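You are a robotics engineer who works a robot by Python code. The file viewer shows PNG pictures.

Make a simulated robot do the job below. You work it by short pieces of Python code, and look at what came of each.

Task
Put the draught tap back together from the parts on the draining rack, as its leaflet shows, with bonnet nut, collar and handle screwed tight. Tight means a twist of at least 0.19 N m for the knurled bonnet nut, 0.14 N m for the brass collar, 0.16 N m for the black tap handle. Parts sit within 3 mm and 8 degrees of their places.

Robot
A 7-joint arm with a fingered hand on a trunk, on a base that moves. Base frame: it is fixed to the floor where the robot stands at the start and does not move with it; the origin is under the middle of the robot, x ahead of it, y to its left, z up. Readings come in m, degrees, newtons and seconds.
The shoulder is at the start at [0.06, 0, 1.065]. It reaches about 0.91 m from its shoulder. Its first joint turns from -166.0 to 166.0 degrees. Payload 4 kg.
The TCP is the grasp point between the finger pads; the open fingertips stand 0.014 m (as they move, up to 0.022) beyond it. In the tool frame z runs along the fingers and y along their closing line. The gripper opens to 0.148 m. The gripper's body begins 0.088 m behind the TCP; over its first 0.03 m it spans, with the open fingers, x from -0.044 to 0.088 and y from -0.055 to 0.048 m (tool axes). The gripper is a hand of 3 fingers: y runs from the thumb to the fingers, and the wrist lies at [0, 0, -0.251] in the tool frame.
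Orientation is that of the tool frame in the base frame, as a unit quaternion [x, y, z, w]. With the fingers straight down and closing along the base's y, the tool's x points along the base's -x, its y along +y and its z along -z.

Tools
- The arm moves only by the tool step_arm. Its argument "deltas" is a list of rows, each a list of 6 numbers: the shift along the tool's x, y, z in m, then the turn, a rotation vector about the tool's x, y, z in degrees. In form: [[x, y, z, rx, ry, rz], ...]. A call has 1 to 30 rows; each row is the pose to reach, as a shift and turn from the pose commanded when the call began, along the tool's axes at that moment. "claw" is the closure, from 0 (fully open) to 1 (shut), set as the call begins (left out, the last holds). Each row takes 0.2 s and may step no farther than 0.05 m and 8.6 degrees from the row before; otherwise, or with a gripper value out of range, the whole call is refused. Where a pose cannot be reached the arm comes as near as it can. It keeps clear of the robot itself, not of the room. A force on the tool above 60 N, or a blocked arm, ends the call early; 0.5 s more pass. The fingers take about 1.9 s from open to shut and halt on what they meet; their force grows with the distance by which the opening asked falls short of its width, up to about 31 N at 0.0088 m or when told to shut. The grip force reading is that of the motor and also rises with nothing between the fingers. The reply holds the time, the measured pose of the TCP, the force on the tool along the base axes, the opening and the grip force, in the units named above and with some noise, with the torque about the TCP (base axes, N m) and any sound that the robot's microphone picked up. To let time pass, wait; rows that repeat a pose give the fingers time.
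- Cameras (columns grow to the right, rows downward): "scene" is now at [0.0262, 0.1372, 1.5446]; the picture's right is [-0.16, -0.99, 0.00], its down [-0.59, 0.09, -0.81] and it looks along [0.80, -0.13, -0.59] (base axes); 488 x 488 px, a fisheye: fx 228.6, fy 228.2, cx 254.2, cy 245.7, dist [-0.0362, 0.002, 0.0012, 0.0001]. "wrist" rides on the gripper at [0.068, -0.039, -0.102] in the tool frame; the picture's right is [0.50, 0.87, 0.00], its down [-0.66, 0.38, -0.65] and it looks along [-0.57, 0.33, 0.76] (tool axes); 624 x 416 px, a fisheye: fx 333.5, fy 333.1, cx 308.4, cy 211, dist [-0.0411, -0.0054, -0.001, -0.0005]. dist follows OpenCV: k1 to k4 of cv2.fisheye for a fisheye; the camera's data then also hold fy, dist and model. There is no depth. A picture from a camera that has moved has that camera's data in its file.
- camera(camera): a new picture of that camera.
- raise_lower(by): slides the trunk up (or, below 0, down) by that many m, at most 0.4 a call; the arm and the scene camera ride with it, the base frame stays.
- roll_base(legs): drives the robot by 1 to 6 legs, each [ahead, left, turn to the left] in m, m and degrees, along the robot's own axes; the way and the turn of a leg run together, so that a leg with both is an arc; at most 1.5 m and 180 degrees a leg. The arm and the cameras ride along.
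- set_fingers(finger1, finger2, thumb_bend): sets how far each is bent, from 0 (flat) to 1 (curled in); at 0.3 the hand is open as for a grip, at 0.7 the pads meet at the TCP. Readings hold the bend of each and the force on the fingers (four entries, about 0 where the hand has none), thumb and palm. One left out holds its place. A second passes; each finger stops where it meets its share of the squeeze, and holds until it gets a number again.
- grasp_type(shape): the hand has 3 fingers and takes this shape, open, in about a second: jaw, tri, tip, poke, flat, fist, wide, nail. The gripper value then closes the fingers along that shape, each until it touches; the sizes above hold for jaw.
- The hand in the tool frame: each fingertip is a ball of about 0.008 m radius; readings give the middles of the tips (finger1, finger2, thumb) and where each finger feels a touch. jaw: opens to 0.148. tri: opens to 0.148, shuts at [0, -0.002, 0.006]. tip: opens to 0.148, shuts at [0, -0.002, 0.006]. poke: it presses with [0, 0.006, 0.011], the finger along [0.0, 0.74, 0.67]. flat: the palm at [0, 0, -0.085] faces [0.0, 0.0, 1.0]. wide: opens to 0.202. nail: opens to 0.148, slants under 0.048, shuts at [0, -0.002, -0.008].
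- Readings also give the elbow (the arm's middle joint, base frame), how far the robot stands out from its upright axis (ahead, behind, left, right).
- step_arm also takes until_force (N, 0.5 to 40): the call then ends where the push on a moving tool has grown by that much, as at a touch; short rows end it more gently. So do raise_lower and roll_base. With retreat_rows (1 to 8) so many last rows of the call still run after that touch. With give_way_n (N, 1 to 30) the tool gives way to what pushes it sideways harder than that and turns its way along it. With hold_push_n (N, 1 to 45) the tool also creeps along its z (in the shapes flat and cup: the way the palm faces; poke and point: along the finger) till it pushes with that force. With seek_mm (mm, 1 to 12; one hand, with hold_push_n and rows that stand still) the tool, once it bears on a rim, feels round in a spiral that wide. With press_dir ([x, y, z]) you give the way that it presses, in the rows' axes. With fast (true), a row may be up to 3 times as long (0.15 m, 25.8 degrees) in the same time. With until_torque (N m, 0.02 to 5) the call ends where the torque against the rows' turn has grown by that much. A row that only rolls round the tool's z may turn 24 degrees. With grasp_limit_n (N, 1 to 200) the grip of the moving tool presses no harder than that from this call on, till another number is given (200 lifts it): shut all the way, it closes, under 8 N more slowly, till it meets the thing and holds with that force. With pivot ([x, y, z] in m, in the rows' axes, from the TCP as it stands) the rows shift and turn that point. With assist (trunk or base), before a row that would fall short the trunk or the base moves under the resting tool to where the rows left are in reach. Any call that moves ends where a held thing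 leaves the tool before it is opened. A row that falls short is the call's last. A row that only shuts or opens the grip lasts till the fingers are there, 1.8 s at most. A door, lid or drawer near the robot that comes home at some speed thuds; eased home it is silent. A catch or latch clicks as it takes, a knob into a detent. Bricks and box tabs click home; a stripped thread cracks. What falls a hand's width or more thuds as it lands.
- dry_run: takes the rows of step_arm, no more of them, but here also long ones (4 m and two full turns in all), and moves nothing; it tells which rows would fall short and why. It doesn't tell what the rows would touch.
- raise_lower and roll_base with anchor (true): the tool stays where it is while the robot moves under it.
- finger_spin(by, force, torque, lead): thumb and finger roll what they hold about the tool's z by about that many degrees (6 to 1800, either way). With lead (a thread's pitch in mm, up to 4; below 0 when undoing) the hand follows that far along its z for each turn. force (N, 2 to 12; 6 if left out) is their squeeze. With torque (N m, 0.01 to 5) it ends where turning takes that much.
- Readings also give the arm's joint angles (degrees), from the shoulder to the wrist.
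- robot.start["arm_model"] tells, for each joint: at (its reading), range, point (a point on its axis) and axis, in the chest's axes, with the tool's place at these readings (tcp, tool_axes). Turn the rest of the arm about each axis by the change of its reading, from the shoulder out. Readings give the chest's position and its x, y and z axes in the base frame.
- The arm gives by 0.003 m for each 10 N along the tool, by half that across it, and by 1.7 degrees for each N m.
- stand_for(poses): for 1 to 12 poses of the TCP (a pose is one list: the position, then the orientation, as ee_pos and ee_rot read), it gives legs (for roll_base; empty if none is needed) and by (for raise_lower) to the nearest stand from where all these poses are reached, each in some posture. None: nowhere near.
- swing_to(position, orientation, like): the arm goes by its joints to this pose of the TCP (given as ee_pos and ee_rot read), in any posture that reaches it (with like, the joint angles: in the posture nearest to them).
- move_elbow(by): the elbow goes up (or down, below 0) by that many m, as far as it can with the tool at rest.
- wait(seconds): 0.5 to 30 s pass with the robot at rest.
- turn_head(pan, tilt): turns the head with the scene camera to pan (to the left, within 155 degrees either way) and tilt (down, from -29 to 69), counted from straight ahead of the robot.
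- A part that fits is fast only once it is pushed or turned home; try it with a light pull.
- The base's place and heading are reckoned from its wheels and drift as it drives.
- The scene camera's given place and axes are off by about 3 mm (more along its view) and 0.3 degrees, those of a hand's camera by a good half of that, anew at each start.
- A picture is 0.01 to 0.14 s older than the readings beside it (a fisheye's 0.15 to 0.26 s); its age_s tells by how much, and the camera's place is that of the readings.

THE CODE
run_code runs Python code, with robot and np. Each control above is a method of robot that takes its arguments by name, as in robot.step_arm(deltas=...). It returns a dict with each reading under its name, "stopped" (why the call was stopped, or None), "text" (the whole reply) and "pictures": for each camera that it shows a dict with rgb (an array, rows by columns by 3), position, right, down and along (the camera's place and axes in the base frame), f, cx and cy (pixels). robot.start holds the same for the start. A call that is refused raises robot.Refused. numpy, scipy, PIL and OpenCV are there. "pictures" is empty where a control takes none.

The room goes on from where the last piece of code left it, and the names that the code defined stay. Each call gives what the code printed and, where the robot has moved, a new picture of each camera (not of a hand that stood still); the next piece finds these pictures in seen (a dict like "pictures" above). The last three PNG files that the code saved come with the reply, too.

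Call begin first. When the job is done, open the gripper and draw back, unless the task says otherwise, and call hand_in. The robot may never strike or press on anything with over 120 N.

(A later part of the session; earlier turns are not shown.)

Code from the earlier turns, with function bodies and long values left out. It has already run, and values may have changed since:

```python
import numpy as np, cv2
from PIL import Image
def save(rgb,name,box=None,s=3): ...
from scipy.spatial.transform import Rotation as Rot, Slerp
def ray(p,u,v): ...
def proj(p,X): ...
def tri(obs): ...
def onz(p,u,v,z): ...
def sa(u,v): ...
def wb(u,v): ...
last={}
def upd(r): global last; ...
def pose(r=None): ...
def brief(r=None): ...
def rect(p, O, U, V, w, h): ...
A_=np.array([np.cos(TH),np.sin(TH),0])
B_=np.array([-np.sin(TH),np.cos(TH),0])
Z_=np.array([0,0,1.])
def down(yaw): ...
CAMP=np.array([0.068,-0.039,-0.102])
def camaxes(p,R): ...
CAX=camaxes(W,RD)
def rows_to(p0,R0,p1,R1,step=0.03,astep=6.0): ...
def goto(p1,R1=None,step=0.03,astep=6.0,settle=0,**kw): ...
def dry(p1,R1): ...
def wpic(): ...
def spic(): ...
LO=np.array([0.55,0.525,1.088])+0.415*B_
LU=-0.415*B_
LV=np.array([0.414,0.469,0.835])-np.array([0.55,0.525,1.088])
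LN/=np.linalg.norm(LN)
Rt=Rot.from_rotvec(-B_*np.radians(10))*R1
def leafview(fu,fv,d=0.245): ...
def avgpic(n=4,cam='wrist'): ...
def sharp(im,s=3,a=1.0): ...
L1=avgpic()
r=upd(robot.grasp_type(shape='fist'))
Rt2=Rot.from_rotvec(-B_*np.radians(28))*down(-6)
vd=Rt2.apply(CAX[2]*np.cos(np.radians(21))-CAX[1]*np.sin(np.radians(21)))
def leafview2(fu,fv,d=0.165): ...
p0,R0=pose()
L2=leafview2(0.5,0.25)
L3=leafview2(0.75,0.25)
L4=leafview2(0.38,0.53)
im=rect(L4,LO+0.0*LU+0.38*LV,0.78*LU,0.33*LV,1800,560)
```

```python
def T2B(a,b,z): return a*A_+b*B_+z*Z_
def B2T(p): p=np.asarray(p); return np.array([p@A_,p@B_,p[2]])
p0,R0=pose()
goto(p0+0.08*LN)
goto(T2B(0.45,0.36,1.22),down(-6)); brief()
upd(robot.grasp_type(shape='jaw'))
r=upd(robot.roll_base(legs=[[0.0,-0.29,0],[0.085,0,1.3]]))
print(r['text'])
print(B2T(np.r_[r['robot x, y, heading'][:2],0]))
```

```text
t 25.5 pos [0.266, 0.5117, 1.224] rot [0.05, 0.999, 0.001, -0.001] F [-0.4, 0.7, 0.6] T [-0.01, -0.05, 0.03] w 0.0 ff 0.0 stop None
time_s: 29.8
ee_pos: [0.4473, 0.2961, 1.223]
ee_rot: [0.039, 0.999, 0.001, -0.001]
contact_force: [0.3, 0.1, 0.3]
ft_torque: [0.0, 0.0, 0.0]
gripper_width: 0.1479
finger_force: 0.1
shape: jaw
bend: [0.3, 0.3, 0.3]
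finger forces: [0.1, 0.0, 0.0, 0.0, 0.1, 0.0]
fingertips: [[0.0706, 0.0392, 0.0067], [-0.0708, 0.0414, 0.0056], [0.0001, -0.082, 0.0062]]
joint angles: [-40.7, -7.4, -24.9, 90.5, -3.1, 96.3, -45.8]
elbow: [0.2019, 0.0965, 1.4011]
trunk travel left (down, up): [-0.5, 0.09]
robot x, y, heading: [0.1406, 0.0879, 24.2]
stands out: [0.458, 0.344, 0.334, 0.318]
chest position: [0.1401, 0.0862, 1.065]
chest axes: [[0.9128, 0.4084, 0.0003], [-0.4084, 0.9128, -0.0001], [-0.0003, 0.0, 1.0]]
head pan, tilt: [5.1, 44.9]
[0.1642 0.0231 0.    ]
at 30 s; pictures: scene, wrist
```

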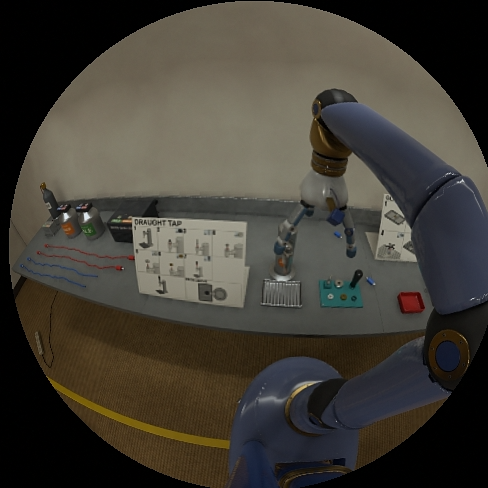

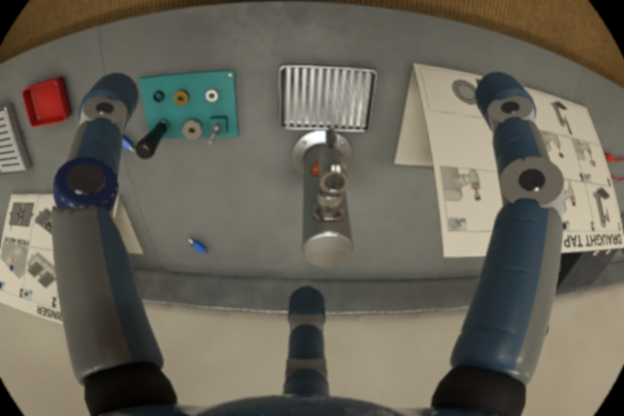

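```python
V={}
def look(name,p,R=None,n=4):
    goto(p,R,settle=2)
    upd(robot.wait(seconds=0.5))
    q=avgpic(n); q['pose']=pose(); V[name]=q
    brief()
    return q
q=avgpic(); q['pose']=pose(); V['0']=q
print(B2T(pose()[0]))
look('1',T2B(0.55,-0.03,1.18),down(-6))
look('2',T2B(0.62,0.12,1.18),down(-6))
save(V['1']['rgb'],'a.png',None,2);save(V['2']['rgb'],'b.png',None,2)
```

```text
[0.5291 0.0886 1.223 ]
t 32.0 pos [0.5143, 0.1953, 1.1805] rot [0.05, 0.999, -0.002, -0.002] F [0.8, 0.9, 0.0] T [0.02, 0.03, 0.02] w 0.1479 ff 0.0 stop None
t 34.1 pos [0.5204, 0.3637, 1.1791] rot [0.056, 0.998, -0.001, 0.001] F [-0.1, -0.6, -0.3] T [0.01, 0.04, 0.01] w 0.1479 ff 0.1 stop None
at 34 s; pictures: scene, wrist, a.png, b.png
```

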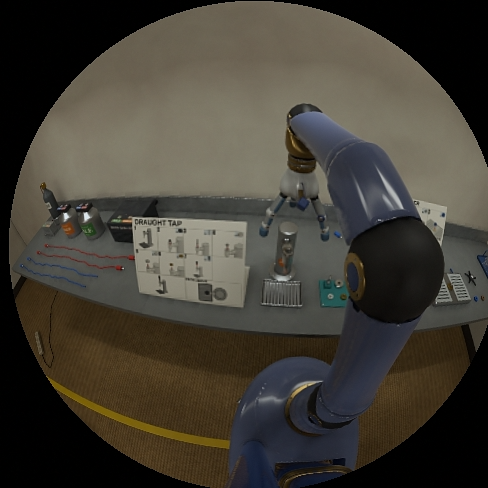

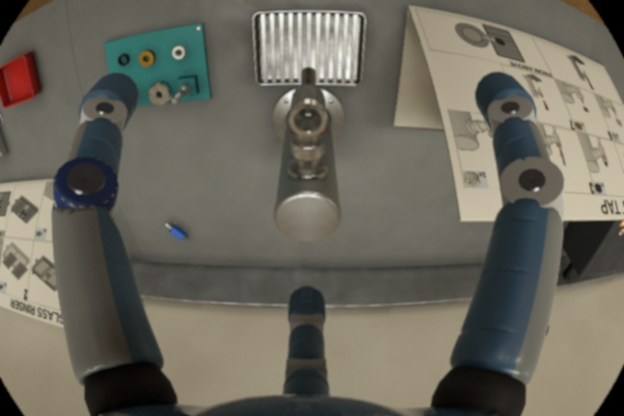

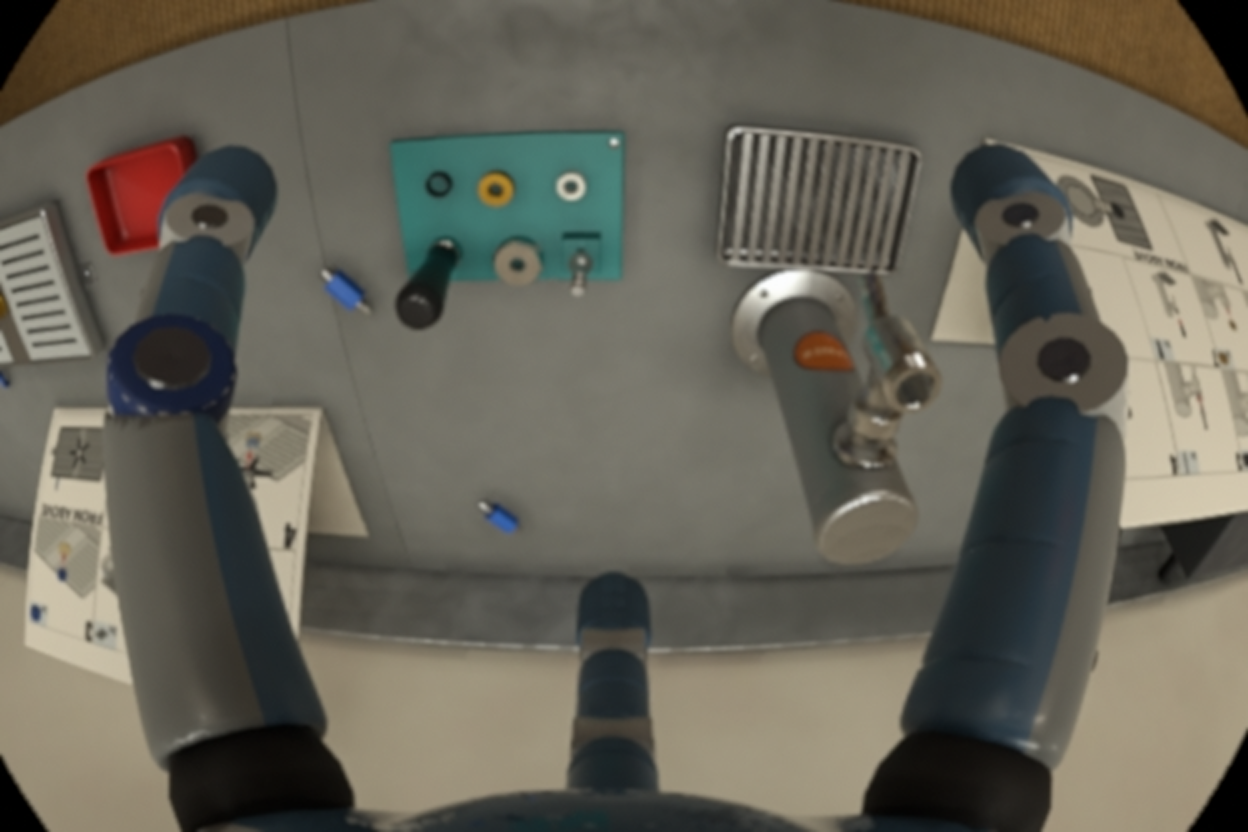

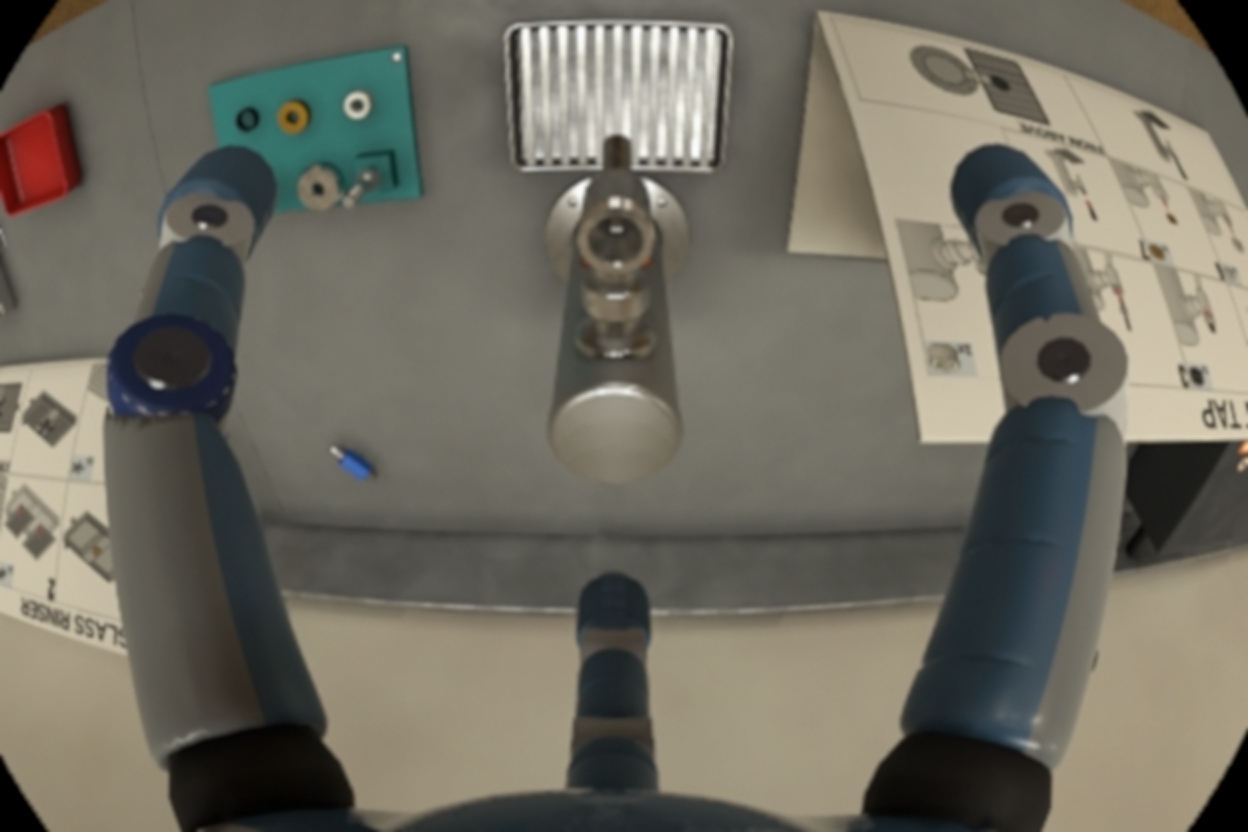

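```python
def o2(n,u,v,s=2): return (V[n],(u+0.5)/s-0.5,(v+0.5)/s-0.5)
for n,a,b in [('white',(571,186),(357,104)),('brass',(496,189),(293,116)),('oring',(439,184),(247,119)),('nut',(517,264),(317,188)),('levertop',(577,291),(348,202)),('screw',(614,142),(397,57)),('rackFL',(625,131),(407,45)),('rackFR',(391,141),(210,86)),('rackBL',(622,278),(422,197)),('tap',(913,385),(615,238)),('col',(868,529),(615,437)),('blue',(500,518),(355,464))]:
    X,e=tri([o2('1',*a),o2('2',*b)]);print(n,X,B2T(X),e)
X,e=tri([o2('1',419,306),(V['0'],145,150)]);print('handle',X,B2T(X),e)
```

```text
white [0.6043 0.2018 0.8381] [ 0.6341 -0.0615  0.8381] [0.27, 0.27]
brass [0.6272 0.1532 0.8364] [ 0.6353 -0.1152  0.8364] [0.35, 0.35]
oring [0.64   0.1121 0.833 ] [ 0.6303 -0.1579  0.833 ] [0.05, 0.05]
nut [0.6762 0.1881 0.842 ] [ 0.6942 -0.1032  0.842 ] [0.29, 0.29]
levertop [0.6521 0.2294 0.8941] [ 0.6891 -0.0557  0.8941] [0.15, 0.15]
screw [0.5654 0.2172 0.8262] [ 0.6048 -0.0316  0.8262] [0.02, 0.02]
rackFL [0.5552 0.2209 0.8243] [ 0.597  -0.024   0.8243] [0.04, 0.04]
rackFR [0.6239 0.0651 0.8225] [ 0.5965 -0.1943  0.8225] [0.25, 0.25]
rackBL [0.6642 0.268  0.8265] [ 0.7158 -0.0254  0.8265] [0.28, 0.28]
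tap [0.5527 0.3769 1.0354] [0.6583 0.1195 1.0354] [0.27, 0.27]
col [0.6443 0.417  1.0445] [0.7582 0.1189 1.0445] [0.32, 0.32]
blue [0.9724 0.2672 0.8242] [ 0.997  -0.1514  0.8242] [0.53, 0.53]
handle [0.6921 0.1338 0.9156] [ 0.6867 -0.1593  0.9156] [0.79, 0.79]
at 34 s; pictures: none, as the robot has not moved
```

```python
def crop(q,X,half=50,s=8,flip=False,sh=0.8):
    u,v=proj(q,X); u0=int(round(u))-half; v0=int(round(v))-half
    pad=cv2.copyMakeBorder(q['rgb'],200,200,200,200,cv2.BORDER_CONSTANT)
    c=pad[v0+200:v0+200+2*half,u0+200:u0+200+2*half]
    im=cv2.resize(c,None,fx=s,fy=s,interpolation=cv2.INTER_CUBIC)
    if sh: im=sharp(im,s*1.3,sh)
    return im,(u0,v0,s)
def ortho(q,C,half=0.03,n=800,sh=0.8,gam=1.0,grid=0.005):
    # top view on plane z=C[2]; image up = +a, left = +b
    im=rect(q,C+half*A_+half*B_,-2*half*B_,-2*half*A_,n,n)
    if sh: im=sharp(im,n/80,sh)
    if gam!=1: im=(255*(im/255.)**gam).astype(np.uint8)
    im=im.copy()
    if grid:
        k=int(half/grid)
        for i in range(-k,k+1):
            for j in range(-k,k+1):
                c=(int(round(n/2+i*grid/half*n/2)),int(round(n/2+j*grid/half*n/2)))
                cv2.circle(im,c,3 if (i==0 and j==0) else 1,(255,0,0) if (i==0 or j==0) else (0,255,255),-1)
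    return im
TAP=T2B(0.6583,0.1195,1.0354)
look('t1',T2B(0.655,0.12,1.10),down(-6))
Rv=Rot.from_rotvec(B_*np.radians(22))*down(-6)
cam=TAP+0.17*Z_
p=cam-Rv.apply(CAMP); print(B2T(p),[B2T(p+Rv.apply(t)) for t in last['fingertips']]); print(dry(p,Rv))
Image.fromarray(crop(V['t1'],TAP,60,8)[0]).save('a.png')
```

```text
t 35.7 pos [0.5483, 0.3776, 1.1012] rot [0.05, 0.999, 0.004, 0.0] F [-0.4, 0.1, -0.5] T [0.01, -0.01, 0.0] w 0.1479 ff 0.1 stop None
[0.6928 0.1193 1.0815] [array([0.6523, 0.1906, 1.0909]), array([0.7667, 0.1197, 1.0455]), array([0.6524, 0.0483, 1.0911])]
every row is in reach
fingertips at the last pose, as now bent (base frame): [[0.52, 0.437, 1.091], [0.653, 0.418, 1.045], [0.577, 0.307, 1.092]]
at 36 s; pictures: scene, wrist, a.png
```

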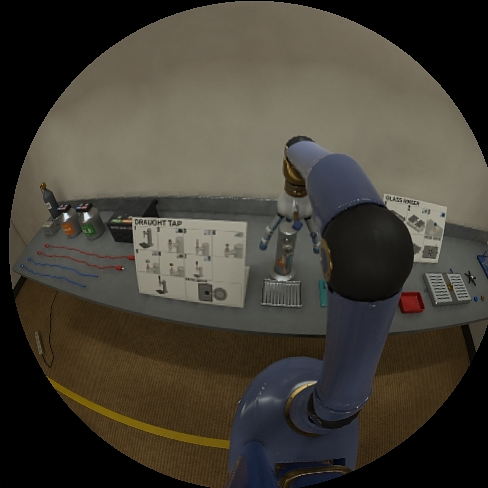

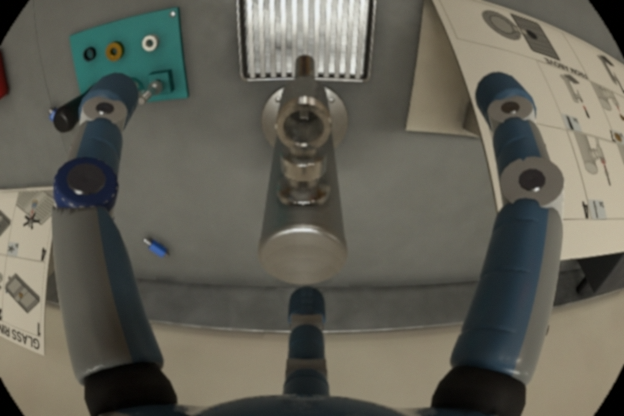

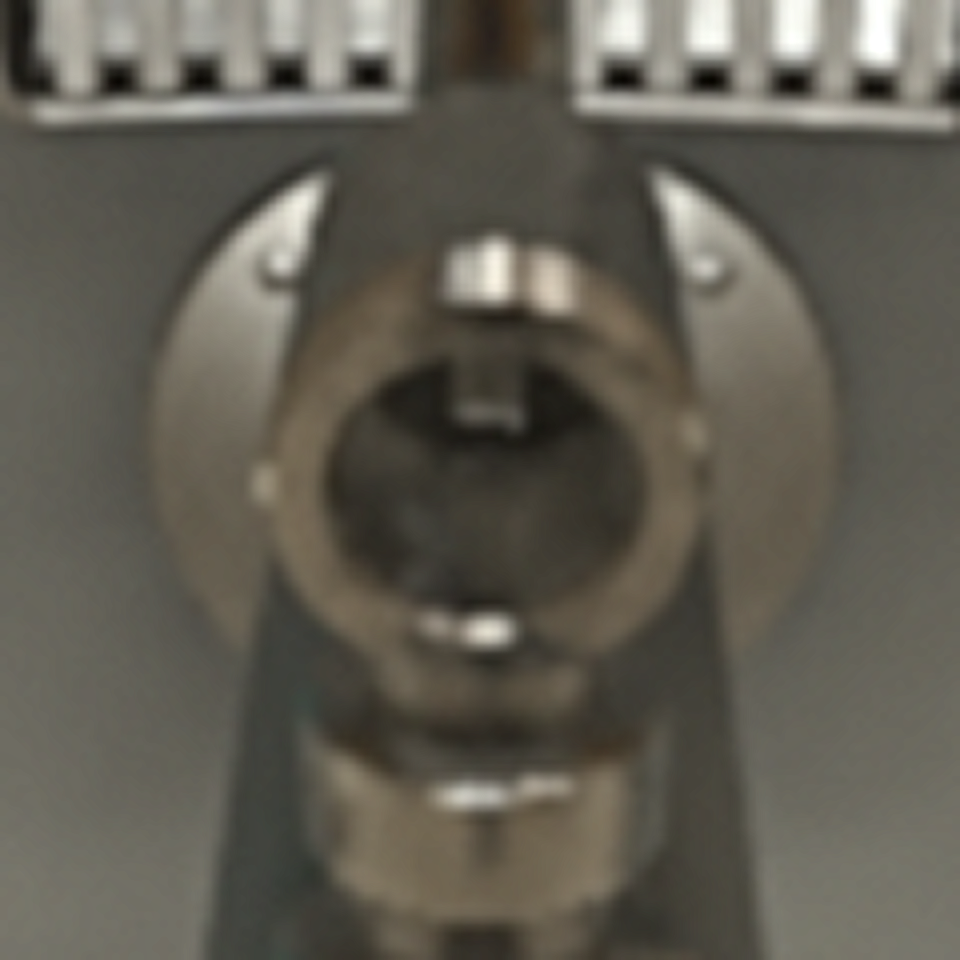

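```python
def tiltcam(yaw,tilt):
    # tool down with yaw, then tilted so that the camera looks more straight down
    R=down(yaw); ax=R.apply(CAX[0]); ax[2]=0; ax/=np.linalg.norm(ax)
    return Rot.from_rotvec(ax*np.radians(tilt))*R
Rv=tiltcam(-96,20); print(Rv.apply(CAX[2]))
cam=TAP+0.17*Z_
p=cam-Rv.apply(CAMP); print(B2T(p),[B2T(p+Rv.apply(t)) for t in last['fingertips']])
goto(T2B(0.655,0.12,1.14)); goto(T2B(0.655,0.11,1.14),down(-96));brief()
look('t2',T2B(0.658,0.12,1.10),down(-96))
print(last['joint angles'])
print(dry(p,Rv))
Image.fromarray(crop(V['t2'],TAP,60,8)[0]).save('a.png')
```

```text
[ 0.1437 -0.3254 -0.9346]
[0.658  0.0807 1.0827] [array([0.7293, 0.1215, 1.0907]), array([0.6585, 0.0056, 1.0494]), array([0.5871, 0.1214, 1.091 ])]
t 40.2 pos [0.5528, 0.3671, 1.1406] rot [0.744, 0.668, -0.001, 0.002] F [-0.6, -0.4, -0.2] T [-0.02, -0.01, 0.0] w 0.1479 ff 0.1 stop None
t 41.5 pos [0.5512, 0.3777, 1.0995] rot [0.743, 0.669, -0.001, 0.001] F [0.4, -0.7, 0.2] T [0.0, -0.01, 0.01] w 0.1479 ff 0.1 stop None
[-46.0, 19.2, -43.6, 86.6, 13.2, 79.7, 31.8]
every row is in reach
fingertips at the last pose, as now bent (base frame): [[0.618, 0.407, 1.091], [0.6, 0.273, 1.049], [0.488, 0.349, 1.092]]
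at 42 s; pictures: scene, wrist, a.png
```

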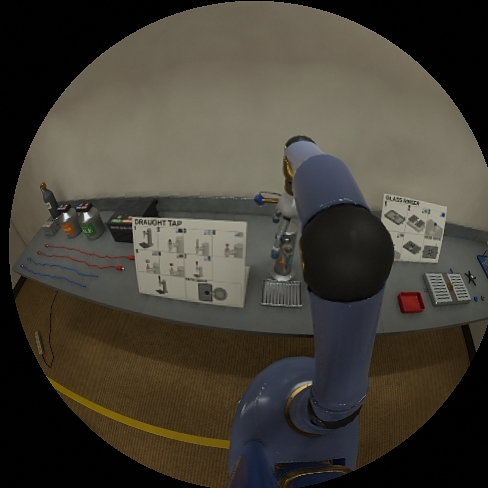

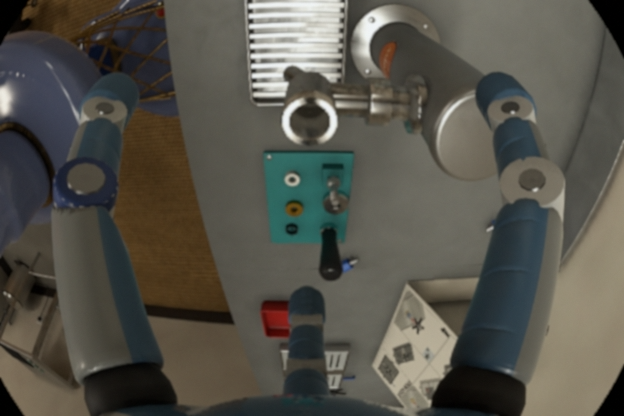

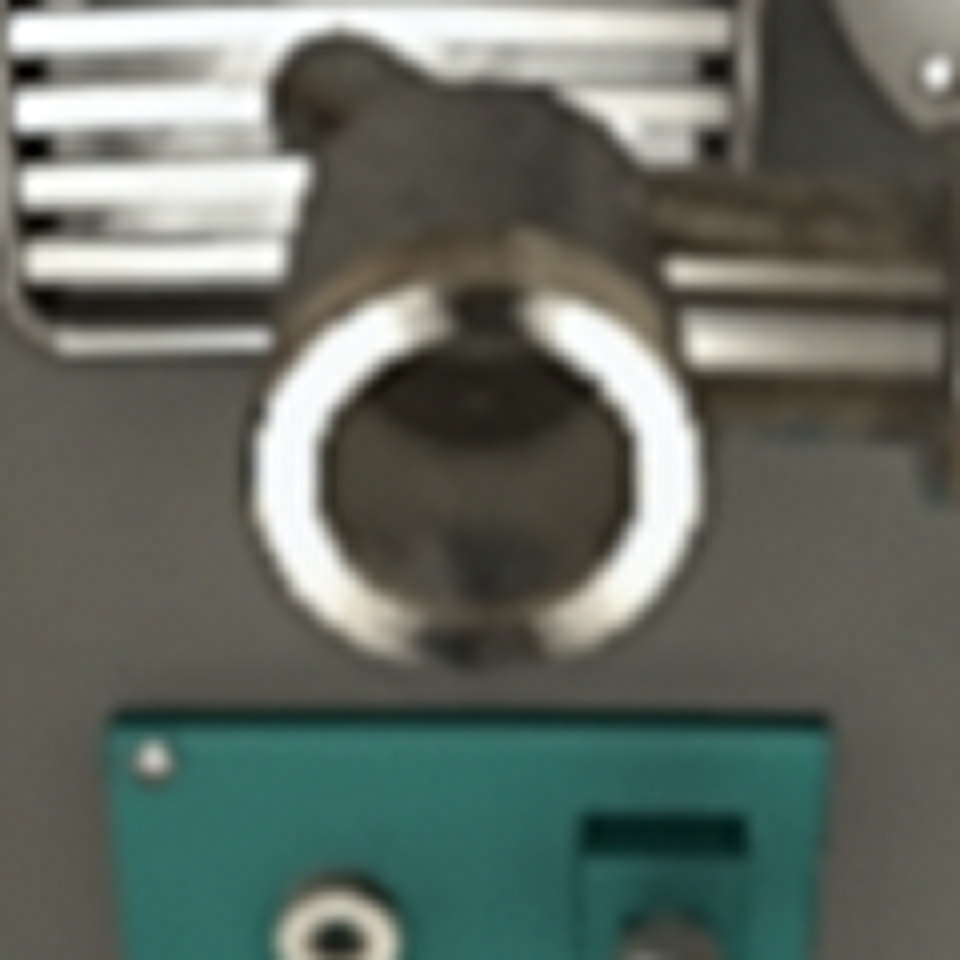

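```python
look('t3',p,Rv,n=8)
Image.fromarray(ortho(V['t3'],TAP,0.02,gam=0.6)).save('a.png')
goto(T2B(0.658,0.12,1.11),down(-96))
goto(T2B(0.658,0.12,1.11),down(-186))
look('t4',T2B(0.658,0.12,1.10),down(-186),n=8)
print(last['joint angles'])
Image.fromarray(ortho(V['t4'],TAP,0.02,gam=0.6)).save('b.png')
Image.fromarray(np.hstack([ortho(V[k],TAP,0.02,gam=0.7) for k in ['t1','t2']])).save('c.png')
```

```text
t 43.5 pos [0.5696, 0.34, 1.0832] rot [0.729, 0.662, 0.053, -0.166] F [-0.1, -0.5, -0.1] T [-0.04, 0.01, 0.02] w 0.1479 ff 0.1 stop None
t 49.5 pos [0.551, 0.378, 1.099] rot [0.999, -0.053, 0.0, 0.0] F [-0.4, 0.2, -0.3] T [0.0, 0.01, -0.03] w 0.1479 ff 0.1 stop None
[-57.5, 24.6, -61.8, 86.7, 21.7, 81.7, 115.0]
at 50 s; pictures: scene, wrist, a.png, b.png, c.png
```

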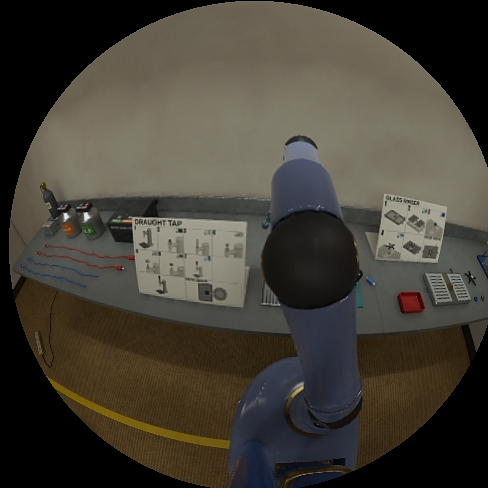

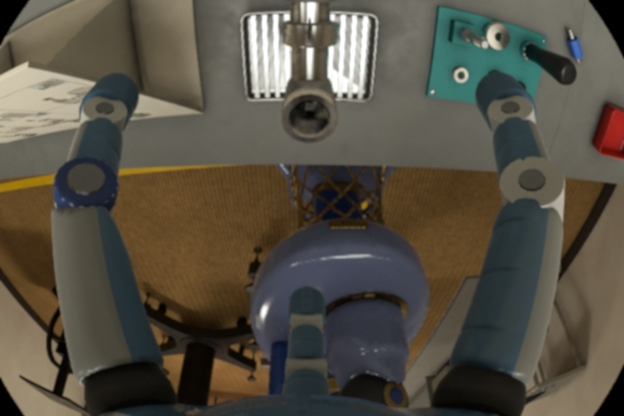

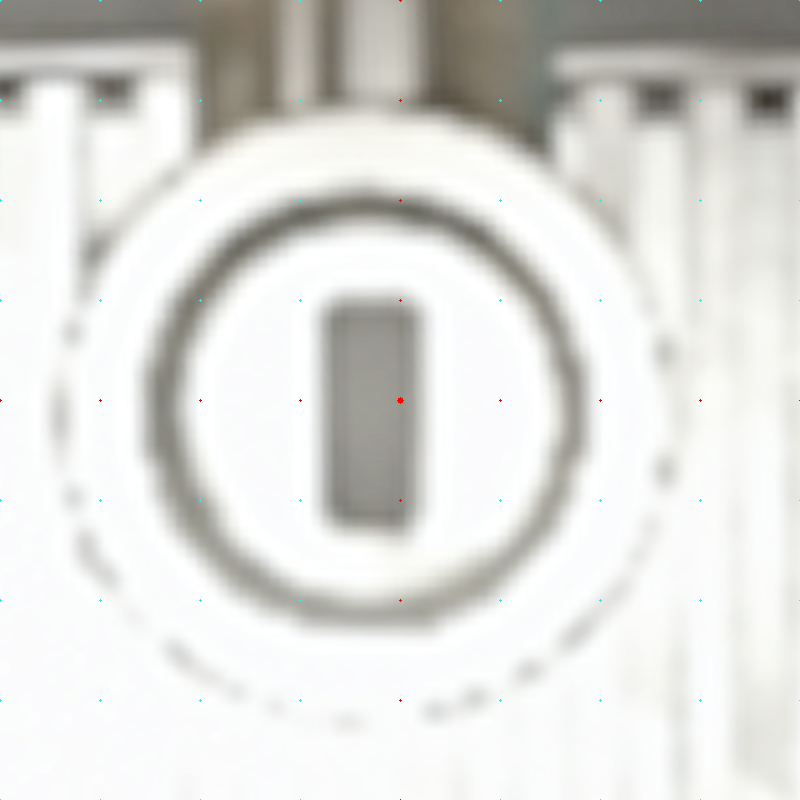

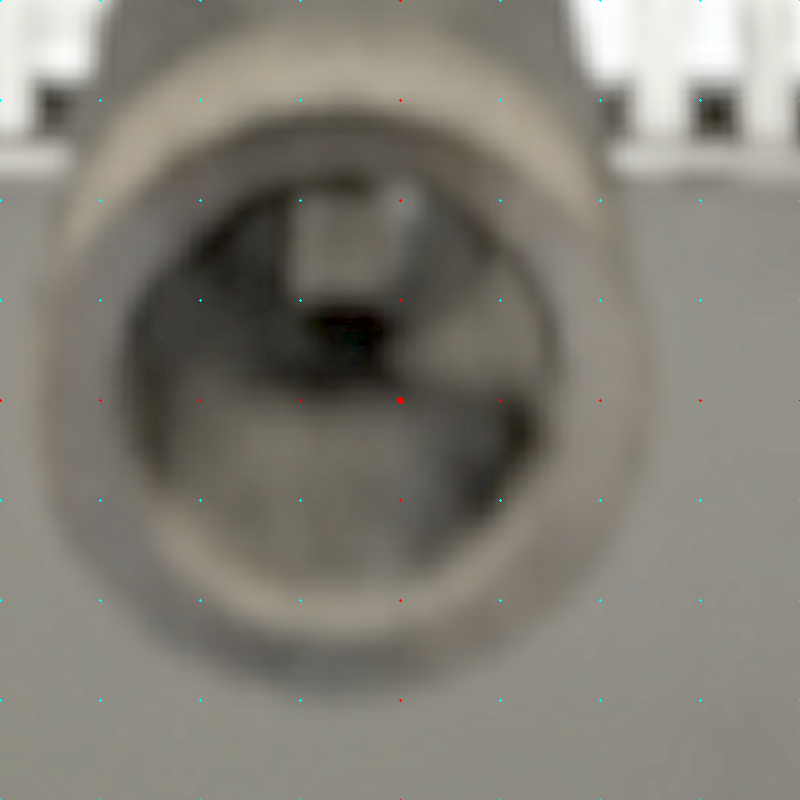

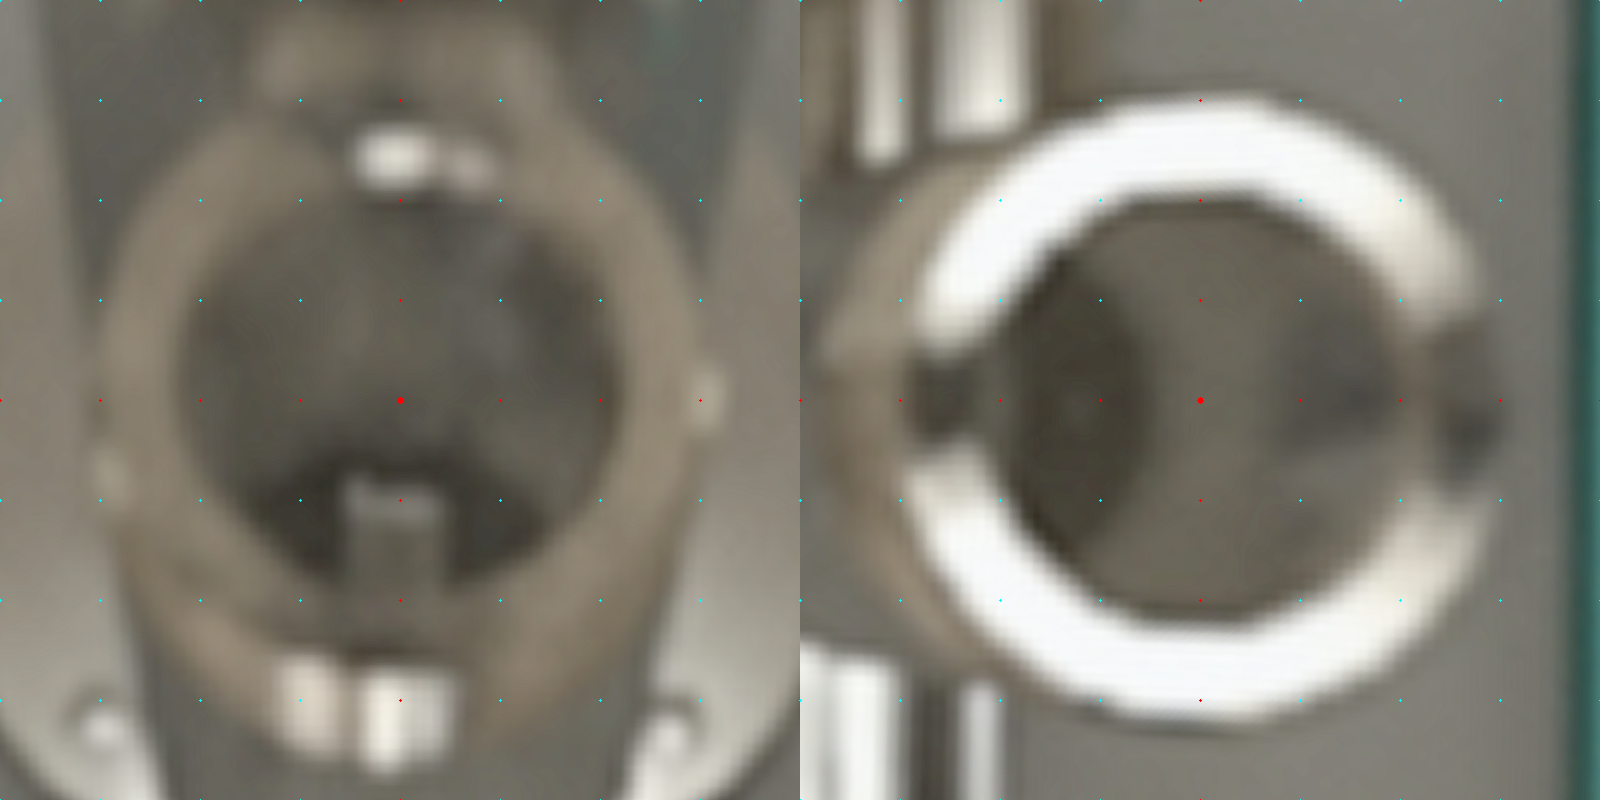

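```python
goto(T2B(0.658,0.12,1.12))
goto(T2B(0.64,-0.09,1.12),down(-186))
look('r180',T2B(0.655,-0.10,0.98),down(-186))
look('r90',T2B(0.655,-0.10,0.98),down(-96))
look('r0',T2B(0.655,-0.10,0.98),down(-6))
look('r270',T2B(0.655,-0.10,0.98),down(84))
print(last['joint angles'])
RC=T2B(0.66,-0.11,0.835)
for nm,ks in [('a.png',['r0','r180']),('b.png',['r90','r270'])]:
    Image.fromarray(np.hstack([ortho(V[k],RC,0.095,n=900,grid=0.01) for k in ks])).save(nm)
```

```text
t 54.3 pos [0.6404, 0.175, 0.9793] rot [0.999, -0.053, 0.0, 0.0] F [0.1, -0.4, -0.2] T [0.0, 0.01, 0.03] w 0.1479 ff 0.0 stop None
t 58.5 pos [0.6379, 0.1754, 0.9802] rot [0.742, 0.67, -0.002, 0.005] F [0.9, 0.3, -0.1] T [0.01, 0.0, -0.01] w 0.1479 ff 0.1 stop None
t 62.7 pos [0.6403, 0.1749, 0.9801] rot [0.054, 0.999, 0.003, -0.003] F [0.5, -0.8, 0.2] T [-0.01, -0.02, -0.01] w 0.1479 ff 0.1 stop None
t 66.9 pos [0.6382, 0.1746, 0.9814] rot [-0.669, 0.743, -0.003, 0.002] F [0.0, -0.2, -0.2] T [0.0, 0.01, 0.0] w 0.1479 ff 0.1 stop None
[13.4, 20.5, -3.0, 100.7, 1.1, 58.6, -166.7]
at 67 s; pictures: scene, wrist, a.png, b.png
```

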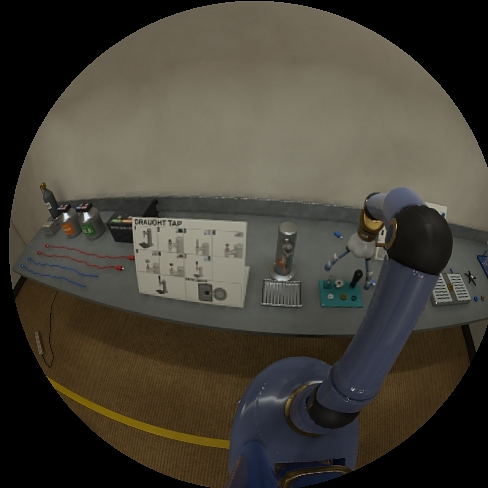

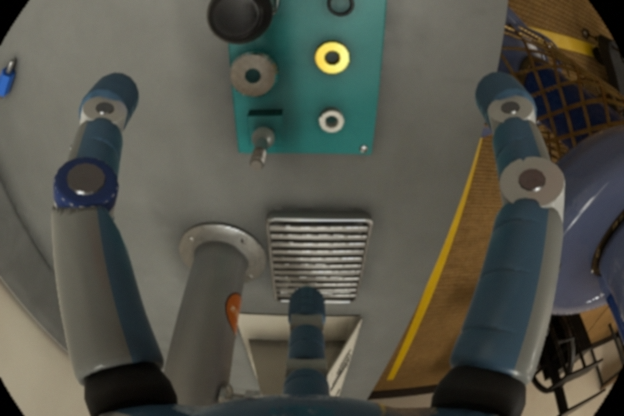

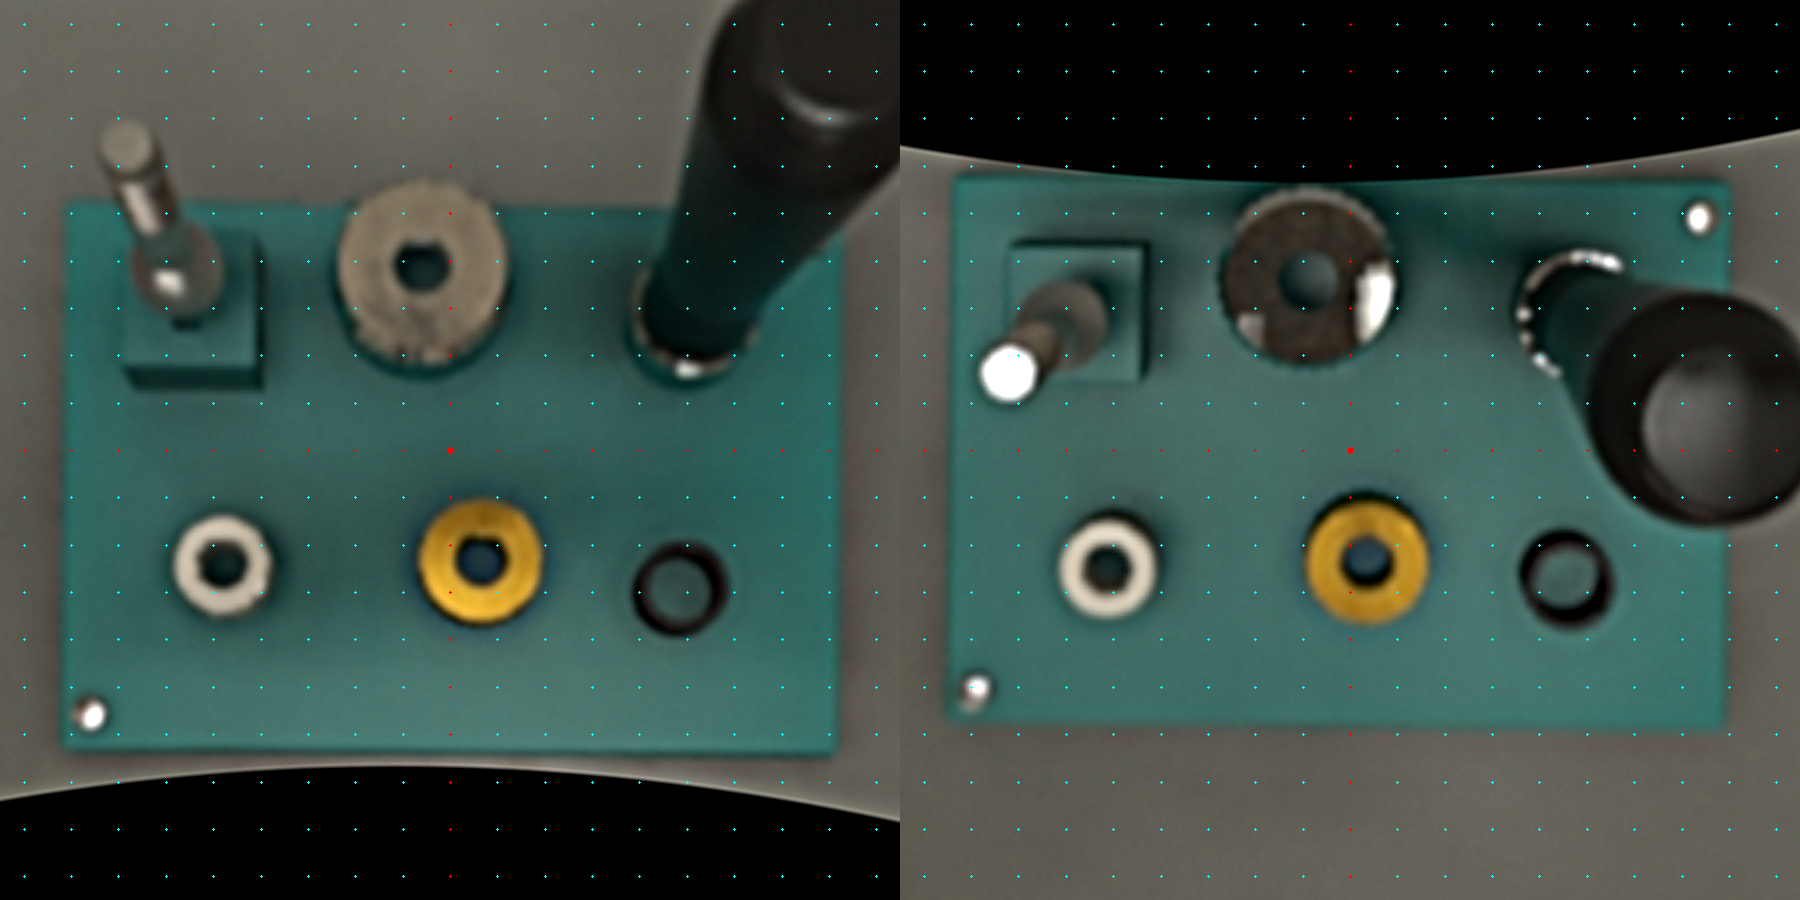

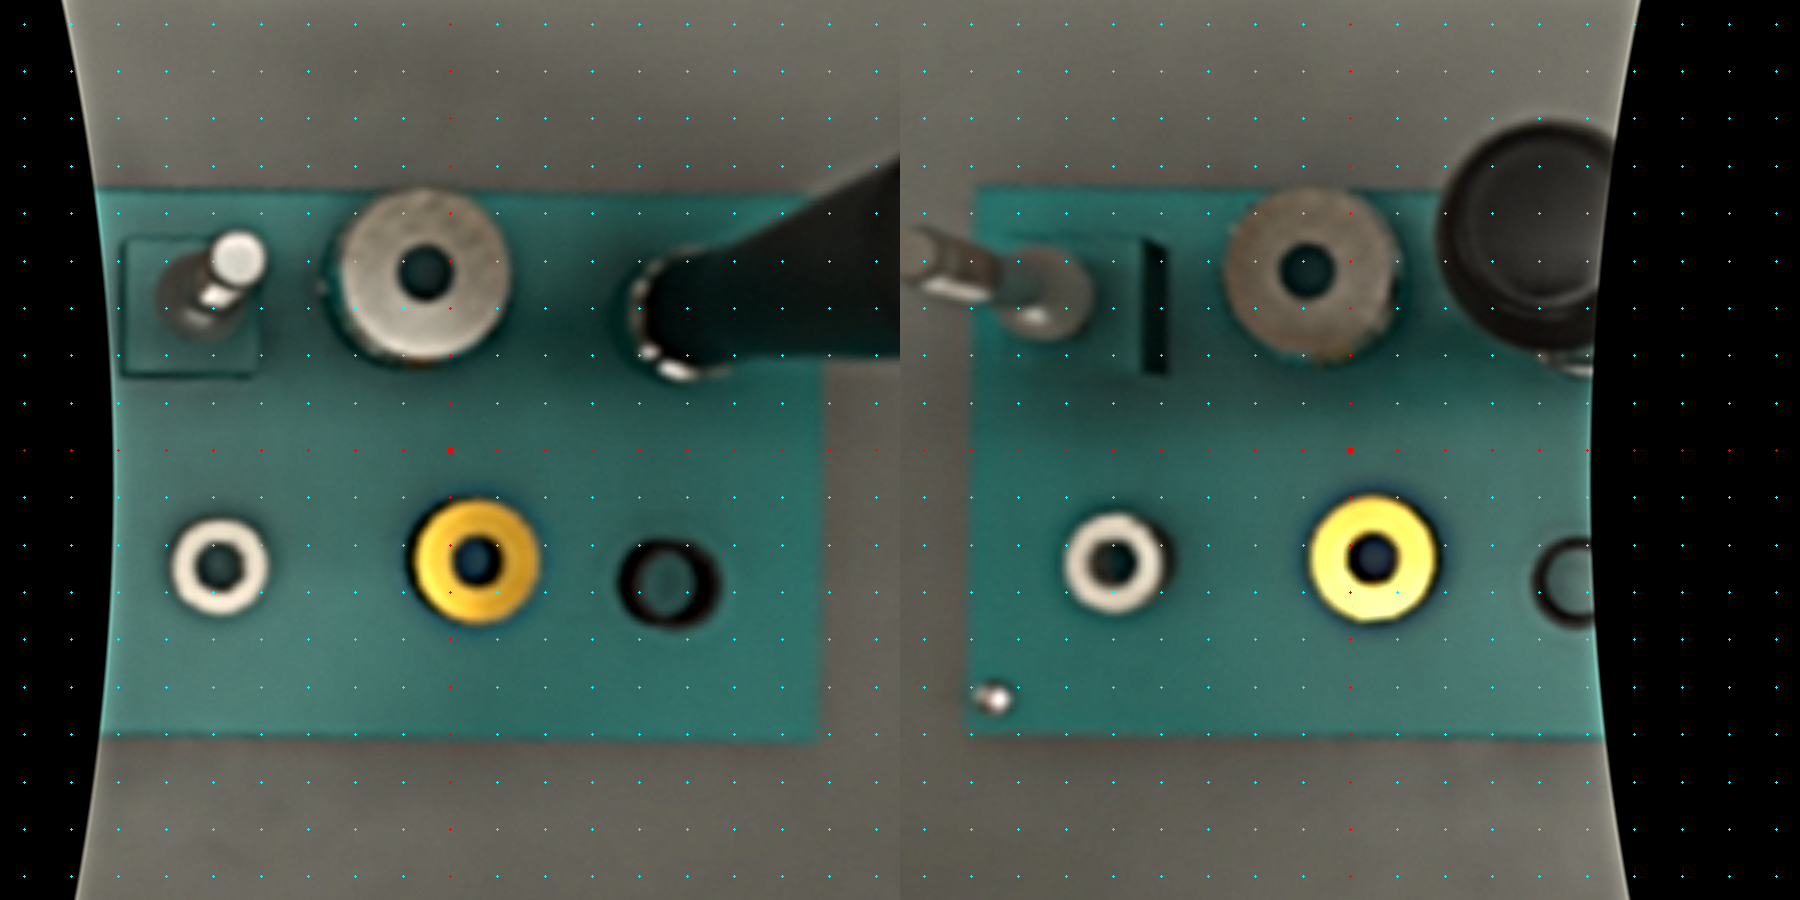

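```python
from scipy.optimize import least_squares
def oo(k,x,y,C,half,n):
    X=C+(half-(y+.5)/n*2*half)*A_+(half-(x+.5)/n*2*half)*B_
    u,v=proj(V[k],X); return (k,u,v)
def orr(k,x,y): return oo(k,x,y,RC,0.095,900)
def ot(k,x,y): return oo(k,x,y,TAP,0.02,800)
def p2(k,u,v): return (k,(u+.5)/2-.5,(v+.5)/2-.5)
OBS={
'white':[orr('r0',223,565),orr('r180',207.5,569),orr('r90',220,566),orr('r270',213.5,563),p2('1',571,186),p2('2',357,104)],
'brass':[orr('r0',481,561),orr('r180',467,563),orr('r90',477,561),orr('r270',473,558),p2('1',496,189),p2('2',293,116)],
'nut':[orr('r0',422,265),orr('r180',409,281),orr('r90',426,273),orr('r270',408,271),p2('1',517,264),p2('2',317,188)],
'lever':[orr('r0',127,145),orr('r180',108,373),orr('r90',238,258),p2('1',577,291),p2('2',348,202)],
'black':[orr('r0',680,589),orr('r180',666,579),orr('r90',668,584),p2('1',439,184),p2('2',247,119)],
'FR':[orr('r0',837,753),orr('r180',826,729),orr('r90',818,743),p2('1',391,141),p2('2',210,86)],
'BL':[orr('r0',66,202),orr('r180',53,176),orr('r270',74,184),p2('1',622,278),p2('2',422,197)],
'tap':[ot('t1',400.5,390),ot('t2',402.5,410),ot('t3',368,409),ot('t4',341,405),p2('1',913,385),p2('2',615,238)],
}
def corr(q,e):
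    # e: shift (camera axes, m) and turn (camera axes, rad)
    M=np.array([q['right'],q['down'],q['along']]).T
    U,_,Vt=np.linalg.svd(M);M=U@Vt
    o=dict(q); o['position']=q['position']+M@e[:3]
    M2=M@Rot.from_rotvec(e[3:6]).as_matrix()
    o['right'],o['down'],o['along']=M2.T
    return o
def bundle(OBS,prior=True):
    names=list(OBS)
    x0=np.r_[np.zeros(6),np.concatenate([tri([(V[k],u,v) for k,u,v in OBS[n]])[0] for n in names])]
    def res(x):
        out=[]
        for i,n in enumerate(names):
            for k,u,v in OBS[n]:
                out+=list(proj(corr(V[k],x[:6]),x[6+3*i:9+3*i])-[u,v])
        out+=list(x[:3]/0.002*0.5)+list(x[3:6]/np.radians(0.2)*0.5)
        return np.array(out)
    s=least_squares(res,x0,x_scale=1e-3)
    r=res(s.x);j=0
    print('e',s.x[:3]*1000,np.degrees(s.x[3:6]),'rms',np.sqrt(np.mean(r[:-6]**2)))
    out={}
    for i,n in enumerate(names):
        out[n]=s.x[6+3*i:9+3*i]
        print(n,B2T(out[n]),[(k,np.round(r[j+2*m:j+2*m+2],1).tolist()) for m,(k,u,v) in enumerate(OBS[n])]); j+=2*len(OBS[n])
    return s.x[:6],out
E,PT=bundle(OBS)
for k,q in V.items():
    p,R=q['pose']; print(k,R.inv().apply(q['position']-p),R.inv().apply(q['along']))
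```

```text
e [ 1.6176  0.1556 -1.5735] [-0.2735 -0.1083 -0.0968] rms 0.5115348828075708
white [ 0.6357 -0.0611  0.8393] [('r0', [0.7, 0.6]), ('r180', [1.0, -0.3]), ('r90', [-1.3, -0.2]), ('r270', [-0.6, -0.1]), ('1', [0.0, -0.2]), ('2', [0.1, 0.3])]
brass [ 0.6366 -0.1151  0.8384] [('r0', [0.6, 0.4]), ('r180', [0.7, -0.2]), ('r90', [-1.2, -0.3]), ('r270', [-0.6, -0.0]), ('1', [-0.2, -0.2]), ('2', [-0.2, 0.3])]
nut [ 0.6963 -0.1029  0.8431] [('r0', [0.3, 0.1]), ('r180', [0.6, 0.1]), ('r90', [-1.1, -0.2]), ('r270', [-1.0, 0.1]), ('1', [0.1, -0.1]), ('2', [0.3, 0.4])]
lever [ 0.69   -0.0545  0.8961] [('r0', [0.6, 1.0]), ('r180', [0.8, -0.3]), ('r90', [-0.8, 0.0]), ('1', [0.5, -0.3]), ('2', [0.5, -0.1])]
black [ 0.6317 -0.1578  0.8345] [('r0', [0.6, 0.4]), ('r180', [0.7, -0.2]), ('r90', [-0.7, -0.0]), ('1', [-0.1, -0.1]), ('2', [0.1, 0.0])]
FR [ 0.5968 -0.1933  0.829 ] [('r0', [0.5, -0.0]), ('r180', [0.0, -0.3]), ('r90', [-0.3, -0.4]), ('1', [-0.7, 0.4]), ('2', [-1.1, -0.1])]
BL [ 0.7171 -0.0252  0.8285] [('r0', [0.5, 0.1]), ('r180', [0.4, -0.3]), ('r270', [0.1, 0.1]), ('1', [-0.3, 0.1]), ('2', [-0.0, -0.2])]
tap [0.6587 0.1206 1.0379] [('t1', [-0.1, 0.7]), ('t2', [-0.5, -1.2]), ('t3', [-0.7, 0.1]), ('t4', [1.1, -0.3]), ('1', [0.1, 0.8]), ('2', [0.3, 0.2])]
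0 [ 0.0674 -0.0377 -0.103 ] [-0.5673  0.3238  0.7571]
1 [ 0.0685 -0.038  -0.1018] [-0.5668  0.3277  0.7558]
2 [ 0.069  -0.0399 -0.1026] [-0.566   0.3293  0.7559]
t1 [ 0.0684 -0.0391 -0.1019] [-0.5672  0.3261  0.7562]
t2 [ 0.0679 -0.0386 -0.1034] [-0.5663  0.3252  0.7574]
t3 [ 0.0689 -0.0405 -0.1005] [-0.5655  0.326   0.7576]
t4 [ 0.0672 -0.0405 -0.1032] [-0.5658  0.3262  0.7573]
r180 [ 0.0661 -0.039  -0.1028] [-0.5667  0.3267  0.7563]
r90 [ 0.0676 -0.0384 -0.1025] [-0.5644  0.327   0.758 ]
r0 [ 0.068  -0.0391 -0.1023] [-0.5664  0.3239  0.7579]
r270 [ 0.066  -0.0387 -0.1013] [-0.5652  0.3288  0.7566]
at 67 s; pictures: none, as the robot has not moved
```

```python
look('r0b',T2B(0.655,-0.10,0.98),down(-6))
for i in range(5):
    r=robot.camera(camera='wrist'); q=r['pictures']['wrist']
    print(r.get('ee_pos'),r.get('ee_rot'),q['position'],q['along'])
    r=upd(robot.wait(seconds=0.5)); p,R=pose()
    print('   ',r['ee_pos'],r['ee_rot'],R.inv().apply(q['position']-p),R.inv().apply(q['along']),r['joint angles'])
print(r['text'])
```

```text
t 71.1 pos [0.6395, 0.1746, 0.9798] rot [0.052, 0.999, 0.001, -0.001] F [-0.4, -0.7, 0.5] T [0.01, 0.0, -0.01] w 0.1479 ff 0.1 stop None
None None [0.567  0.143  1.0805] [ 0.5968  0.2677 -0.7564]
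    [0.6395, 0.1746, 0.9798] [0.052, 0.999, 0.001, -0.001] [ 0.069  -0.0388 -0.1006] [-0.5674  0.3268  0.7558] [0.2, 21.9, -19.8, 100.2, 8.6, 59.3, -83.1]
None None [0.567  0.143  1.0805] [ 0.5967  0.2679 -0.7564]
    [0.6395, 0.1746, 0.9798] [0.052, 0.999, 0.001, -0.001] [ 0.069  -0.0388 -0.1006] [-0.5672  0.327   0.7558] [0.2, 21.9, -19.8, 100.2, 8.6, 59.3, -83.1]
None None [0.567  0.143  1.0805] [ 0.5967  0.2678 -0.7564]
    [0.6395, 0.1746, 0.9798] [0.052, 0.999, 0.001, -0.001] [ 0.069  -0.0388 -0.1006] [-0.5673  0.3269  0.7558] [0.2, 21.9, -19.8, 100.2, 8.6, 59.3, -83.1]
None None [0.567  0.143  1.0805] [ 0.5967  0.2678 -0.7564]
    [0.6395, 0.1746, 0.9798] [0.052, 0.999, 0.001, -0.001] [ 0.069  -0.0388 -0.1006] [-0.5673  0.3269  0.7558] [0.2, 21.9, -19.8, 100.2, 8.6, 59.3, -83.1]
None None [0.567  0.143  1.0805] [ 0.5967  0.2678 -0.7564]
    [0.6395, 0.1746, 0.9798] [0.052, 0.999, 0.001, -0.001] [ 0.069  -0.0388 -0.1006] [-0.5673  0.3269  0.7558] [0.2, 21.9, -19.8, 100.2, 8.6, 59.3, -83.1]
time_s: 73.7
ee_pos: [0.6395, 0.1746, 0.9798]
ee_rot: [0.052, 0.999, 0.001, -0.001]
contact_force: [-0.7, 1.0, 0.9]
mean force: [0.6, 0.63, 0.01]
ft_torque: [-0.01, -0.01, 0.02]
gripper_width: 0.1479
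finger_force: 0.1
shape: jaw
bend: [0.3, 0.3, 0.3]
finger forces: [0.0, 0.0, 0.0, 0.0, 0.1, 0.1]
fingertips: [[0.0712, 0.0412, 0.0064], [-0.0708, 0.0414, 0.0056], [0.0001, -0.082, 0.0062]]
joint angles: [0.2, 21.9, -19.8, 100.2, 8.6, 59.3, -83.1]
elbow: [0.3425, 0.1615, 1.3634]
trunk travel left (down, up): [-0.5, 0.09]
robot x, y, heading: [0.1403, 0.0878, 24.2]
stands out: [0.583, 0.344, 0.334, 0.318]
chest position: [0.1402, 0.0861, 1.0651]
chest axes: [[0.9128, 0.4083, -0.0001], [-0.4083, 0.9128, 0.0], [0.0, 0.0001, 1.0]]
head pan, tilt: [5.1, 44.9]
at 74 s; pictures: scene, wrist
```

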